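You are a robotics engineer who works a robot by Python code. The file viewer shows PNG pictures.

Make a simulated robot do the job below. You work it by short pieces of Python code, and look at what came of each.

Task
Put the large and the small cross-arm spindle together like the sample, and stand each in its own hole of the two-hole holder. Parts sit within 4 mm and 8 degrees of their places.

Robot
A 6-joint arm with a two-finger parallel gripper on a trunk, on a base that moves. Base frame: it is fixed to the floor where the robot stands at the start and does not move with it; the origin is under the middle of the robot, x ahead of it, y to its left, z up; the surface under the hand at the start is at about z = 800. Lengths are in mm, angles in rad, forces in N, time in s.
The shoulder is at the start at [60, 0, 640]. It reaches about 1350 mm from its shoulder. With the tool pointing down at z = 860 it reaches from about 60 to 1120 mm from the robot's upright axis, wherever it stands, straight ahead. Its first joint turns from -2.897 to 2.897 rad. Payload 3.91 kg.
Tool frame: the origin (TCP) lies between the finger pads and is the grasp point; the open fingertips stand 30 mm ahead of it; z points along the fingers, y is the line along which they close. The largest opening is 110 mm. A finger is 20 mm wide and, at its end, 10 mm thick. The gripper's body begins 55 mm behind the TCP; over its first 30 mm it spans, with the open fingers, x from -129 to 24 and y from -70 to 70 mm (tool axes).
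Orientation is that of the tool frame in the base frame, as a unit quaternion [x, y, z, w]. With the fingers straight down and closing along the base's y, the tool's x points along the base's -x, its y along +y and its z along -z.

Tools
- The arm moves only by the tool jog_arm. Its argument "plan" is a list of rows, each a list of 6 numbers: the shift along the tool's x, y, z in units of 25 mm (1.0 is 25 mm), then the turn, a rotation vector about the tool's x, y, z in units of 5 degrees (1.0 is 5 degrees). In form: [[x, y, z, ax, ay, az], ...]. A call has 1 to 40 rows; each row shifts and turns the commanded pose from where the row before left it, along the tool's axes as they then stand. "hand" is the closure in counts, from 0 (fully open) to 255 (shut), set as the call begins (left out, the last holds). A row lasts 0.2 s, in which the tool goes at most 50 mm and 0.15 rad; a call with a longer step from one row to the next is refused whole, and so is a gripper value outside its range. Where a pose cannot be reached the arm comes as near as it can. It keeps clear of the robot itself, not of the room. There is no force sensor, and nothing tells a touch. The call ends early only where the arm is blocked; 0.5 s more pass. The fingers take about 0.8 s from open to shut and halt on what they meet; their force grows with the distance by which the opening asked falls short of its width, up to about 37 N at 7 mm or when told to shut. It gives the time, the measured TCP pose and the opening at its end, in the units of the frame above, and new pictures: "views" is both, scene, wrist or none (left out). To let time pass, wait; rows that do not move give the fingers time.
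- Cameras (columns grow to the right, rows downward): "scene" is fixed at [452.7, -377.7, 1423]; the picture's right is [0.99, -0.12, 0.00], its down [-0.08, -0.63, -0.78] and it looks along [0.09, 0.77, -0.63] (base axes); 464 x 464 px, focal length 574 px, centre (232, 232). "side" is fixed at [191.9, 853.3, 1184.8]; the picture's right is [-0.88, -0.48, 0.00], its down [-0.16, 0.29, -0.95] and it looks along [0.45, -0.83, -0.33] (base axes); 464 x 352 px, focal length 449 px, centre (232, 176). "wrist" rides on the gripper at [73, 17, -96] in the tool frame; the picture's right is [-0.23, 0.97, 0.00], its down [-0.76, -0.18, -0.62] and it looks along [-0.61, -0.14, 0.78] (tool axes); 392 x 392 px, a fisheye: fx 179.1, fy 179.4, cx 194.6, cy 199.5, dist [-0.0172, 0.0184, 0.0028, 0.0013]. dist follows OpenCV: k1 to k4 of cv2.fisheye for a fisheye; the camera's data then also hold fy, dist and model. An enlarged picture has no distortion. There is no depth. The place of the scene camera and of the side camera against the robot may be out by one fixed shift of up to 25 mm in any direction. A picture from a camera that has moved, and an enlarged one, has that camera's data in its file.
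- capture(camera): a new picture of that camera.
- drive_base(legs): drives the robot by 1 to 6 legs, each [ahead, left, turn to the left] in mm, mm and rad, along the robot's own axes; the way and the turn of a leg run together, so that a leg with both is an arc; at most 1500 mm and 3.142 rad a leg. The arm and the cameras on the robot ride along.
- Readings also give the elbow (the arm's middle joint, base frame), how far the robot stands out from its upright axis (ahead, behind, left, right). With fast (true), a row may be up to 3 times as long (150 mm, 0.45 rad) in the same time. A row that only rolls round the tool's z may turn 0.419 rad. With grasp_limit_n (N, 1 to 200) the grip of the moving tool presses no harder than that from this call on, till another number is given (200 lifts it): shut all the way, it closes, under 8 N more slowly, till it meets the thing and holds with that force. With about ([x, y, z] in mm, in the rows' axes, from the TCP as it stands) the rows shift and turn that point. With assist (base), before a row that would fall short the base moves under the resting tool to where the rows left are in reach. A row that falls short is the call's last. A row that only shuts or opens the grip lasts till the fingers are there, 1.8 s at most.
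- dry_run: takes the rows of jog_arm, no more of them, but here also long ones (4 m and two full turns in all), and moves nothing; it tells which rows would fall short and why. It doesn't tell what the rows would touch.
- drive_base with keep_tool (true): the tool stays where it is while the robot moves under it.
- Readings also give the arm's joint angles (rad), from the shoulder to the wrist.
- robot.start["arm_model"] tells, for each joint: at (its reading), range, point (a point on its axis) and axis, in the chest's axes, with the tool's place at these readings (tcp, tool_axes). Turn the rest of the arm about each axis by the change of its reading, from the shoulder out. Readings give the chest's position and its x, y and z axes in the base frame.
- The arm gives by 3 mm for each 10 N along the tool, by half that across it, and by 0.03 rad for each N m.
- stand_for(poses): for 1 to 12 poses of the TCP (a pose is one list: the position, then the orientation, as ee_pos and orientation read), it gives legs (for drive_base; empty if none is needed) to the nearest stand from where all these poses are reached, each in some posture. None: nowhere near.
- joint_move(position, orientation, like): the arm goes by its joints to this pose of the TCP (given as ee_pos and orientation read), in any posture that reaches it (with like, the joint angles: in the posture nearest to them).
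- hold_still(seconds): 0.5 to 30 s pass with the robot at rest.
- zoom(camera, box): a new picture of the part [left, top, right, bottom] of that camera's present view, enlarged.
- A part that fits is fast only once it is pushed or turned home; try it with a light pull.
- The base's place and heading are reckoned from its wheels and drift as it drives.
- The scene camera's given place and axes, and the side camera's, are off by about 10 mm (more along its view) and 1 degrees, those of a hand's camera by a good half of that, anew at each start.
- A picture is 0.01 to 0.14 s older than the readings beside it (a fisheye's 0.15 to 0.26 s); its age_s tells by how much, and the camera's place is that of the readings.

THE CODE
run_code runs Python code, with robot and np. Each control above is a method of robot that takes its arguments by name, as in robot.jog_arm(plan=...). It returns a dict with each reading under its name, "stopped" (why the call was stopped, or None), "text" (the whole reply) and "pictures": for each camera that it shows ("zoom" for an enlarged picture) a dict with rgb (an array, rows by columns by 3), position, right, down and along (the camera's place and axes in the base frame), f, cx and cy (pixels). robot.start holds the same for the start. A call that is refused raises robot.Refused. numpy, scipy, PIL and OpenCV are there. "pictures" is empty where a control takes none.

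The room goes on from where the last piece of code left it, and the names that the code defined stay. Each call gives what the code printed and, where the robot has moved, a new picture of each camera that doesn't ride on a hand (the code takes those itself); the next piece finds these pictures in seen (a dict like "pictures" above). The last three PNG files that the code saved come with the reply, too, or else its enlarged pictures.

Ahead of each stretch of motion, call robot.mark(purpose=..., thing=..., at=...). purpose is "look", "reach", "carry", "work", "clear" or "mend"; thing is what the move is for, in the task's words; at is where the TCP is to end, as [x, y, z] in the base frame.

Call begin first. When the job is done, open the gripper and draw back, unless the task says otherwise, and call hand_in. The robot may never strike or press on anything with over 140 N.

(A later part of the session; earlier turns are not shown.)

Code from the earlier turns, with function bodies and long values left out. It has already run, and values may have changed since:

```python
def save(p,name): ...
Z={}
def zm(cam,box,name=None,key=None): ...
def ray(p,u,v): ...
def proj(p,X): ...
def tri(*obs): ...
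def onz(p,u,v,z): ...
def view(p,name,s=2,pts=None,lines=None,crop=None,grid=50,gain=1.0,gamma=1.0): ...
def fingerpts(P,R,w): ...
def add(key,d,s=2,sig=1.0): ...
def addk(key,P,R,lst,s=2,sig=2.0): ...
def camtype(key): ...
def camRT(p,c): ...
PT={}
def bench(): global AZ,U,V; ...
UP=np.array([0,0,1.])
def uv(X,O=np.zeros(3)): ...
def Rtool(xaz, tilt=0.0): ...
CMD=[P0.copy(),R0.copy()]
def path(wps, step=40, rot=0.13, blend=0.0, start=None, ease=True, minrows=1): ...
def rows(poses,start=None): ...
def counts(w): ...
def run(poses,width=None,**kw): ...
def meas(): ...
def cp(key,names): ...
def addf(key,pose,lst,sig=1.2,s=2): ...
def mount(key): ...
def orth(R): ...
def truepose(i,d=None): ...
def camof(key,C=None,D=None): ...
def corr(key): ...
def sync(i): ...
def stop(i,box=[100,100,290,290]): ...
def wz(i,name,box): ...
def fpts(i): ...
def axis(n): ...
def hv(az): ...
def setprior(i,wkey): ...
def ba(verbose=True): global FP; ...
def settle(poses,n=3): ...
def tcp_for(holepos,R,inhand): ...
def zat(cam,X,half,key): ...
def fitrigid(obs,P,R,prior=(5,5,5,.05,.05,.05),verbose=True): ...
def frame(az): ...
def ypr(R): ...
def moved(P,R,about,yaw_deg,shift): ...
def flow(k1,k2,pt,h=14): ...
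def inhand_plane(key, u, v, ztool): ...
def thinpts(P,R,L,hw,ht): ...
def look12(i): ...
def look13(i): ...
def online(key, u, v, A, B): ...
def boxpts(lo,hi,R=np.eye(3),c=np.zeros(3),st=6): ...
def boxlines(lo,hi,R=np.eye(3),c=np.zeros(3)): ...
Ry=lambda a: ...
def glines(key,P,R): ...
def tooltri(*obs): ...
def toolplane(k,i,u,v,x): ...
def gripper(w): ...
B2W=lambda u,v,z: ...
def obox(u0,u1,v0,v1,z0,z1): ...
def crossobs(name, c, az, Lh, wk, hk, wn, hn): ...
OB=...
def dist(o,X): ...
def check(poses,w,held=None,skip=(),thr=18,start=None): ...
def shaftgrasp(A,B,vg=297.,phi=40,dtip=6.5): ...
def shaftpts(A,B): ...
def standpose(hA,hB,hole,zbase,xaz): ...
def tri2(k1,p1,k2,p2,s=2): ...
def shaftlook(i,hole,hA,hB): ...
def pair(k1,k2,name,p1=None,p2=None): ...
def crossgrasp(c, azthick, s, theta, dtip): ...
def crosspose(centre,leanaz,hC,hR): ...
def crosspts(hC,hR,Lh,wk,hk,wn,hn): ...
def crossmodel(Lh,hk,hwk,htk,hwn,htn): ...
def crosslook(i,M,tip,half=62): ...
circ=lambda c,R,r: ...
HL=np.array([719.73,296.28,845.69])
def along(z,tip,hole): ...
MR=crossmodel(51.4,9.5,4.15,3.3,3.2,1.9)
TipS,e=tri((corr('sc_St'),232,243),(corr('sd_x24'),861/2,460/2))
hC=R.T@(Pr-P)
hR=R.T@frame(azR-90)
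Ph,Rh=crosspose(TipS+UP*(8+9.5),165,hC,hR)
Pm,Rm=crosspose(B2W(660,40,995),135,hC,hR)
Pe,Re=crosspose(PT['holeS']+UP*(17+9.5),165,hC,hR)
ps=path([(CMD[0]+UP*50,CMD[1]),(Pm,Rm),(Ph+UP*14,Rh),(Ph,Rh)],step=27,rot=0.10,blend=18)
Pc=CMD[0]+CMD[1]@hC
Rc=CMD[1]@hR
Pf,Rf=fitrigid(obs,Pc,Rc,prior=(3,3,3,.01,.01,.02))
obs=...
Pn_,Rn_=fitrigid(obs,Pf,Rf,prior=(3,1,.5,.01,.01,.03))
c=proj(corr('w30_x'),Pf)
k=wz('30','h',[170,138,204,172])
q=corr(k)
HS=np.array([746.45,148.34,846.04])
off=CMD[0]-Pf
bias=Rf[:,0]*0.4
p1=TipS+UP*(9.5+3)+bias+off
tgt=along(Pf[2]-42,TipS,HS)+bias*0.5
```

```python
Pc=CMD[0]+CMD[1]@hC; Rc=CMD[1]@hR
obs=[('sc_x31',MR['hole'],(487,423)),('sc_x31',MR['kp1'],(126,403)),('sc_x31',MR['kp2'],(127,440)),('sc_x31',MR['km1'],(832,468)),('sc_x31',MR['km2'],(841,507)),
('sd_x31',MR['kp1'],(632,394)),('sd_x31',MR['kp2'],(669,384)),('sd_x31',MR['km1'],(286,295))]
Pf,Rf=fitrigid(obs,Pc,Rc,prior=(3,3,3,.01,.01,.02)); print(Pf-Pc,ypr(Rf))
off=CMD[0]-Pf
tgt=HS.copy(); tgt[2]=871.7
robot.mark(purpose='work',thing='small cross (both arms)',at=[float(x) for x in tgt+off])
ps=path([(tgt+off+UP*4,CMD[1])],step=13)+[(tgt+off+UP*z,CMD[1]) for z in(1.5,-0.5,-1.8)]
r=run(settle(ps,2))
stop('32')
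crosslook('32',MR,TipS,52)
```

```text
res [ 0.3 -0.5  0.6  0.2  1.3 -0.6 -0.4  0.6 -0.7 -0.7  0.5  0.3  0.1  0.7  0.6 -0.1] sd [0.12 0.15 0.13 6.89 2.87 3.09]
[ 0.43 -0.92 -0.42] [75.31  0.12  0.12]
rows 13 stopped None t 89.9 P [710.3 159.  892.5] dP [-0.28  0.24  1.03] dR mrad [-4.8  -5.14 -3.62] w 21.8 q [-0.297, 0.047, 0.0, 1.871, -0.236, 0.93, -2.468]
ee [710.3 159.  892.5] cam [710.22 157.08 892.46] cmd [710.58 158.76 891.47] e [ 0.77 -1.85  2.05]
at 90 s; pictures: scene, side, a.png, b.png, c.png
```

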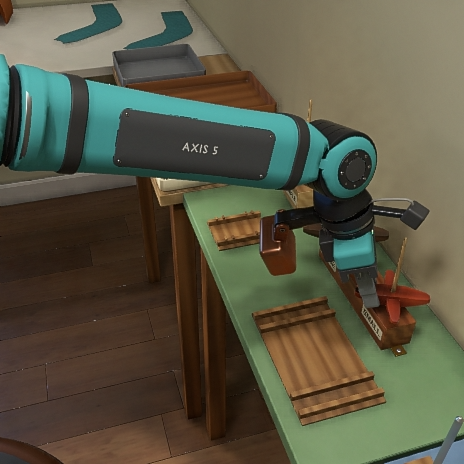

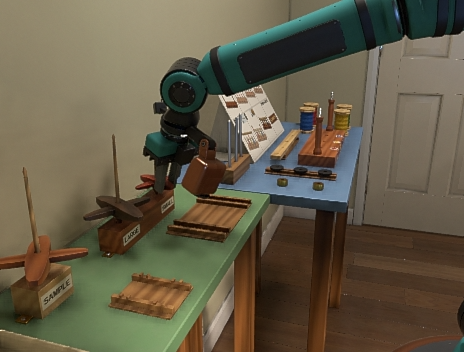

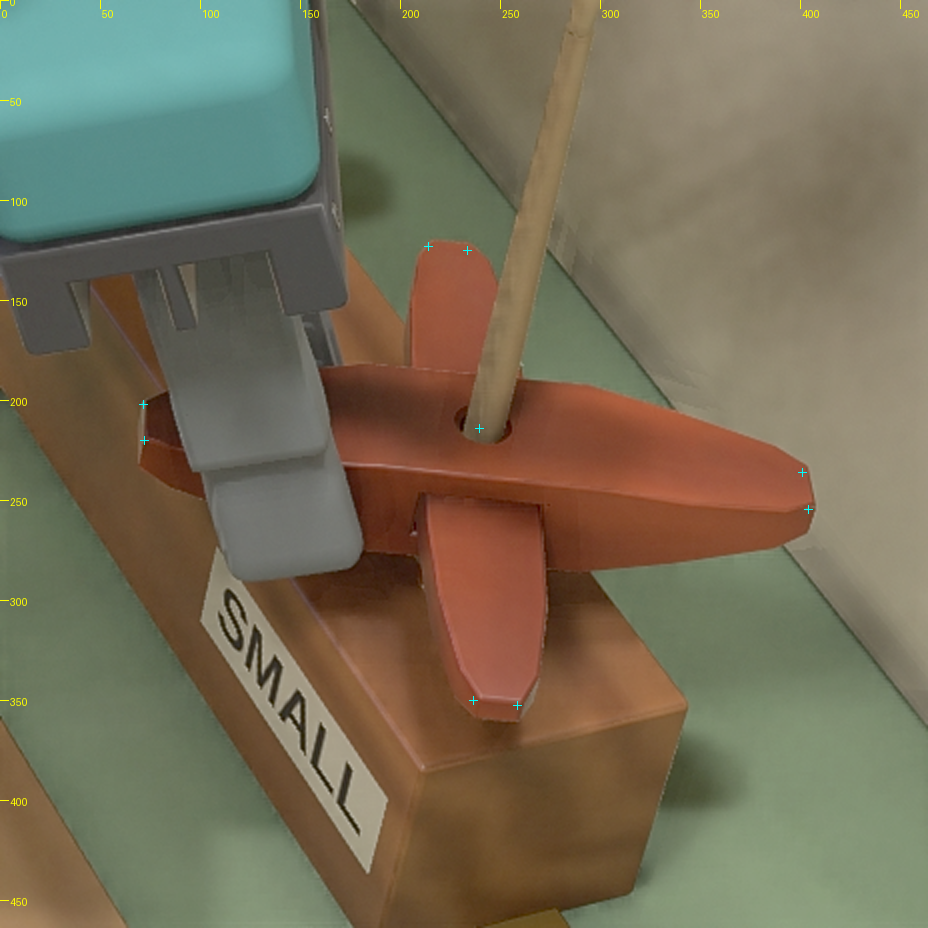

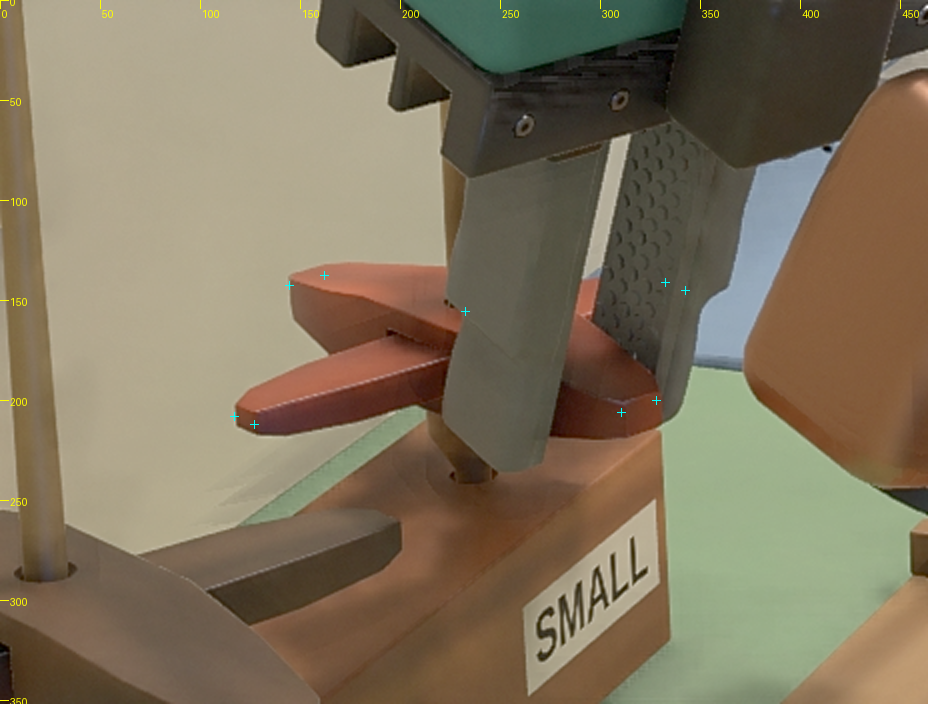

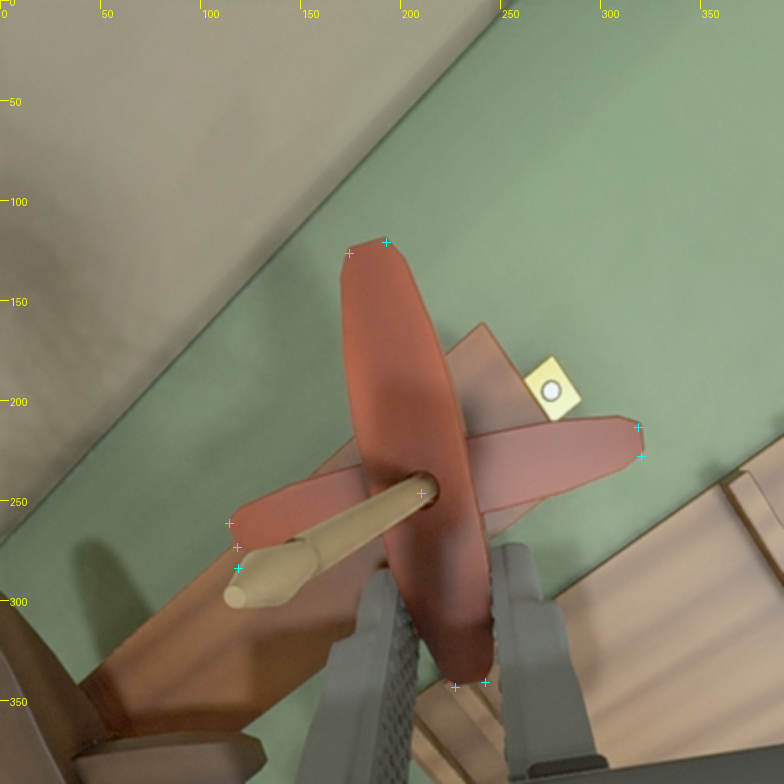

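```python
Pc=CMD[0]+CMD[1]@hC; Rc=CMD[1]@hR
obs=[('sc_x32',MR['hole'],(483,425)),('sc_x32',MR['kp1'],(145,402)),('sc_x32',MR['kp2'],(146,438)),('sc_x32',MR['km1'],(808,467)),('sc_x32',MR['km2'],(816,505)),
('sd_x32',MR['kp1'],(622,403)),('sd_x32',MR['kp2'],(659,393)),('sd_x32',MR['km1'],(289,276))]
Pf2,Rf2=fitrigid(obs,Pc,Rc,prior=(3,3,3,.01,.02,.02)); print(Pf2,Pf2-Pc,ypr(Rf2),'underside',Pf2[2]-9.5,'collar',TipS[2]-114.1)
OB.update(crossobs('red',Pf2,75,51.5,12,9.5,9,4.5))
back=CMD[0]-CMD[1][:,2]*40+hv(165)*22
end=B2W(590,60,1040)
ps=path([(back,CMD[1]),(end,CMD[1])],step=34,blend=14)
check(ps,42,thr=35); print(len(ps),robot.dry_run(plan=rows(ps))['text'])
```

```text
res [ 0.4 -0.3  0.8 -0.1  1.  -0.  -0.3  0.1 -1.  -0.3  0.7  0.7 -0.3 -0.   0.8  0.1] sd [0.13 0.15 0.14 6.78 3.07 3.01]
[746.19 148.54 871.86] [ 0.17 -0.72  1.54] [75.09  0.13 -0.26] underside 862.362507720965 collar 862.2194470037674
   ('fingers', 'red_thick') 8.3 row 0 of 9
   ('fingers', 'red_thin') 11.8 row 0 of 9
   ('fingers', 'holder') 18.1 row 0 of 9
   ('fingers', 'shaftS') 26.5 row 0 of 9
   ('fingers', 'brown_thin') 32.7 row 0 of 9
   ('housing', 'shaftS') 34.2 row 0 of 9
9 every row is in reach
at 90 s; pictures: scene, side
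```

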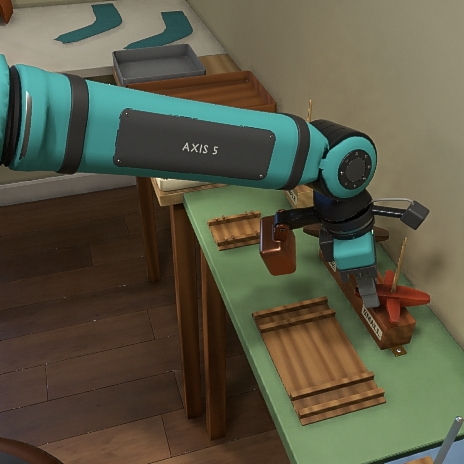

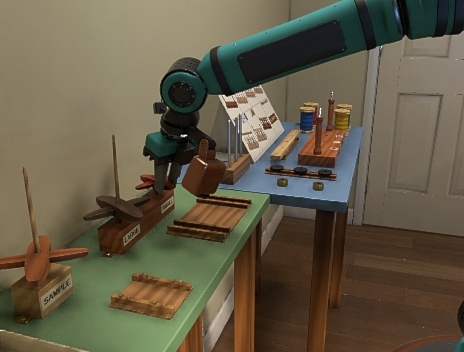

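```python
robot.mark(purpose='clear',thing='small cross (both arms)',at=[float(x) for x in end])
run([tuple(CMD)],width=44)
n1=4
check(ps[n1:],110,thr=30,start=ps[n1-1])
r=run(settle(ps,2))
k=zat('scene',(HL+HS)/2+UP*60,100,'sc_fin'); view(Z[k],'a.png',gamma=0.7)
k=zat('side',(HL+HS)/2+UP*60+V*60,110,'sd_fin'); view(Z[k],'b.png',gamma=0.7)
p=robot.capture(camera='wrist')['pictures']['wrist']; view(p,'c.png',gamma=0.8)
```

```text
rows 1 stopped None t 90.6 P [709.9 158.7 890.5] dP [-0.68 -0.06 -0.97] dR mrad [ 1.22 -1.96 -0.72] w 43.9 q [-0.295, 0.049, 0.0, 1.871, -0.225, 0.932, -2.473]
rows 11 stopped None t 92.9 P [ 569.7  164.  1038.9] dP [-0.07 -0.52 -1.1 ] dR mrad [ 2.08  1.9  -2.77] w 43.9 q [-0.389, -0.202, 0.0, 1.85, -0.222, 1.218, -2.44]
at 93 s; pictures: scene, side, a.png, b.png, c.png
```

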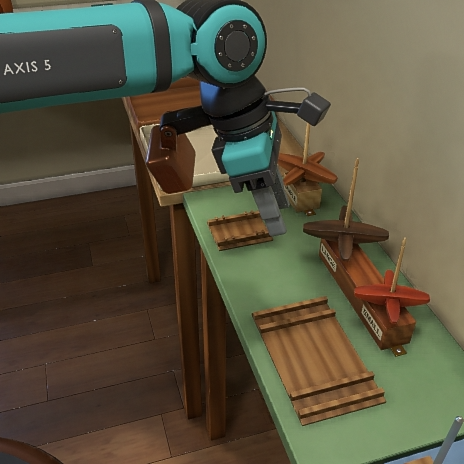

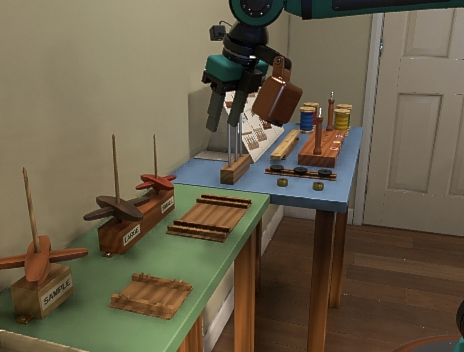

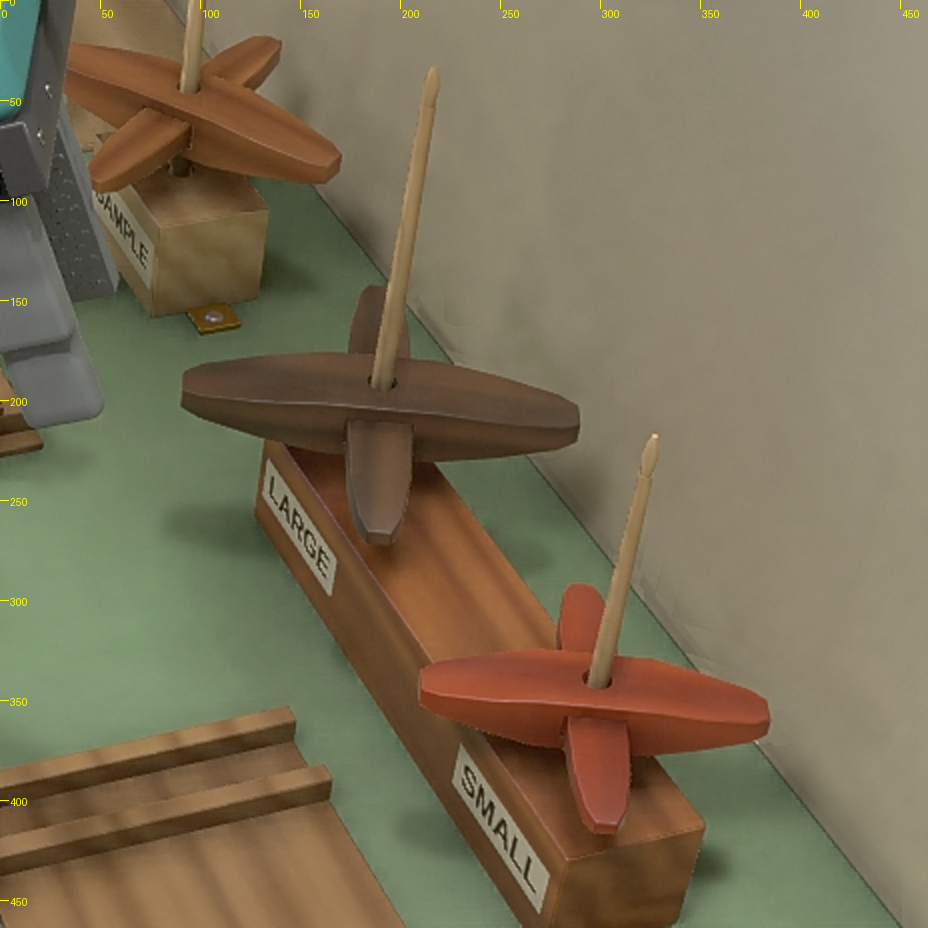

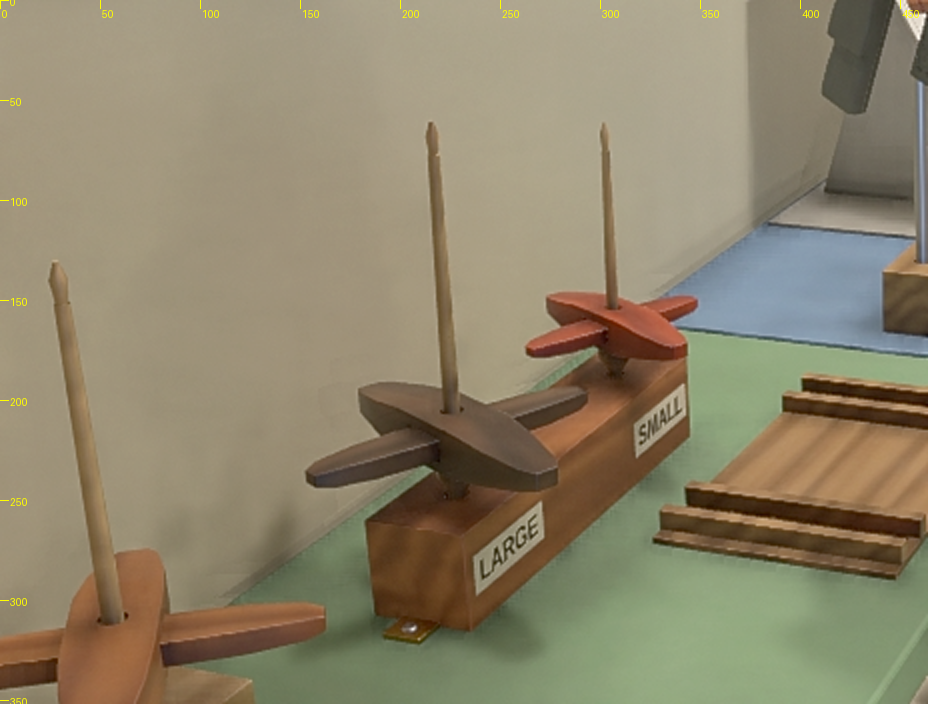

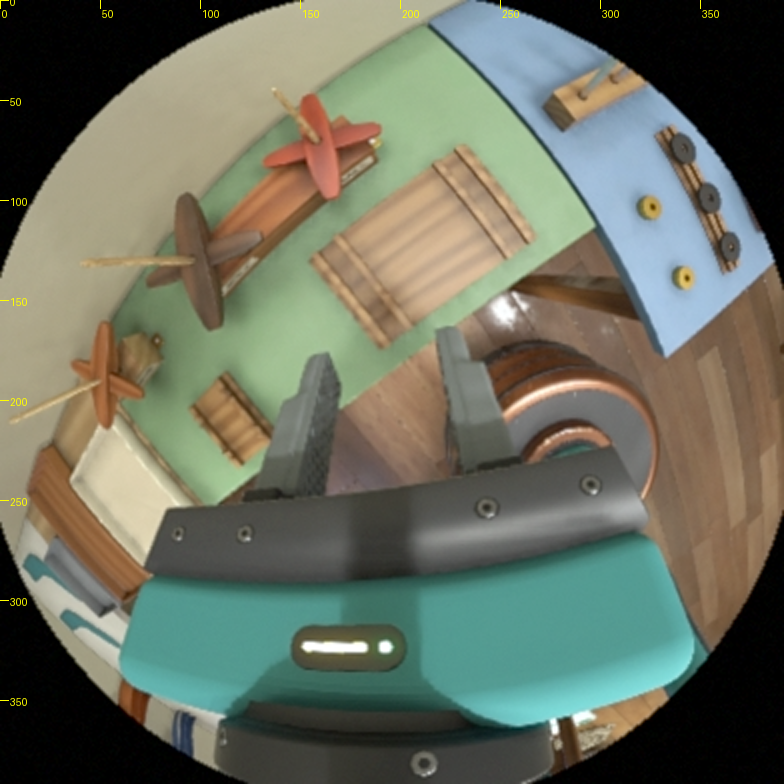

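```python
tL=tri2('sc_fin',(433,68),'sd_fin',(431,123)); tS=tri2('sc_fin',(655,437),'sd_fin',(604,123))
cL=tri2('sc_fin',(382,383),'sd_fin',(452,410)); cS=tri2('sc_fin',(597,680),'sd_fin',(613,306))
for n_,t,c,h,Ls in(('large',tL,cL,HL,204.6),('small',tS,cS,HS,169.9)):
    print(n_,'lean deg',np.degrees(np.arctan(np.linalg.norm((t-h)[:2])/(t-h)[2])).round(2),'foot z',(t[2]-Ls).round(1),'cross top',c[2].round(1),'cross off axis',(c-along(c[2],t,h))[:2])
print('sample tip',PT['Mtip'][2],'cross top',PT['Mhole'][2])
```

```text
[ 718.32  293.54 1010.94] [0.2, 0.2]
   [744.55 148.72 976.32] [0.2, 0.2]
   [719.43 294.97 884.61] [0.4, 0.4]
   [745.54 148.45 882.05] [0.5, 0.5]
large lean deg 1.07 foot z 806.3 cross top 884.6 cross off axis [ 0.03 -0.66]
small lean deg 0.85 foot z 806.4 cross top 882.0 cross off axis [-0.39  0.01]
sample tip 1011.6363585549357 cross top 884.2651605816822
at 93 s; pictures: none, as the robot has not moved
```

Request:
hand_in()

```text
Handed in.
```

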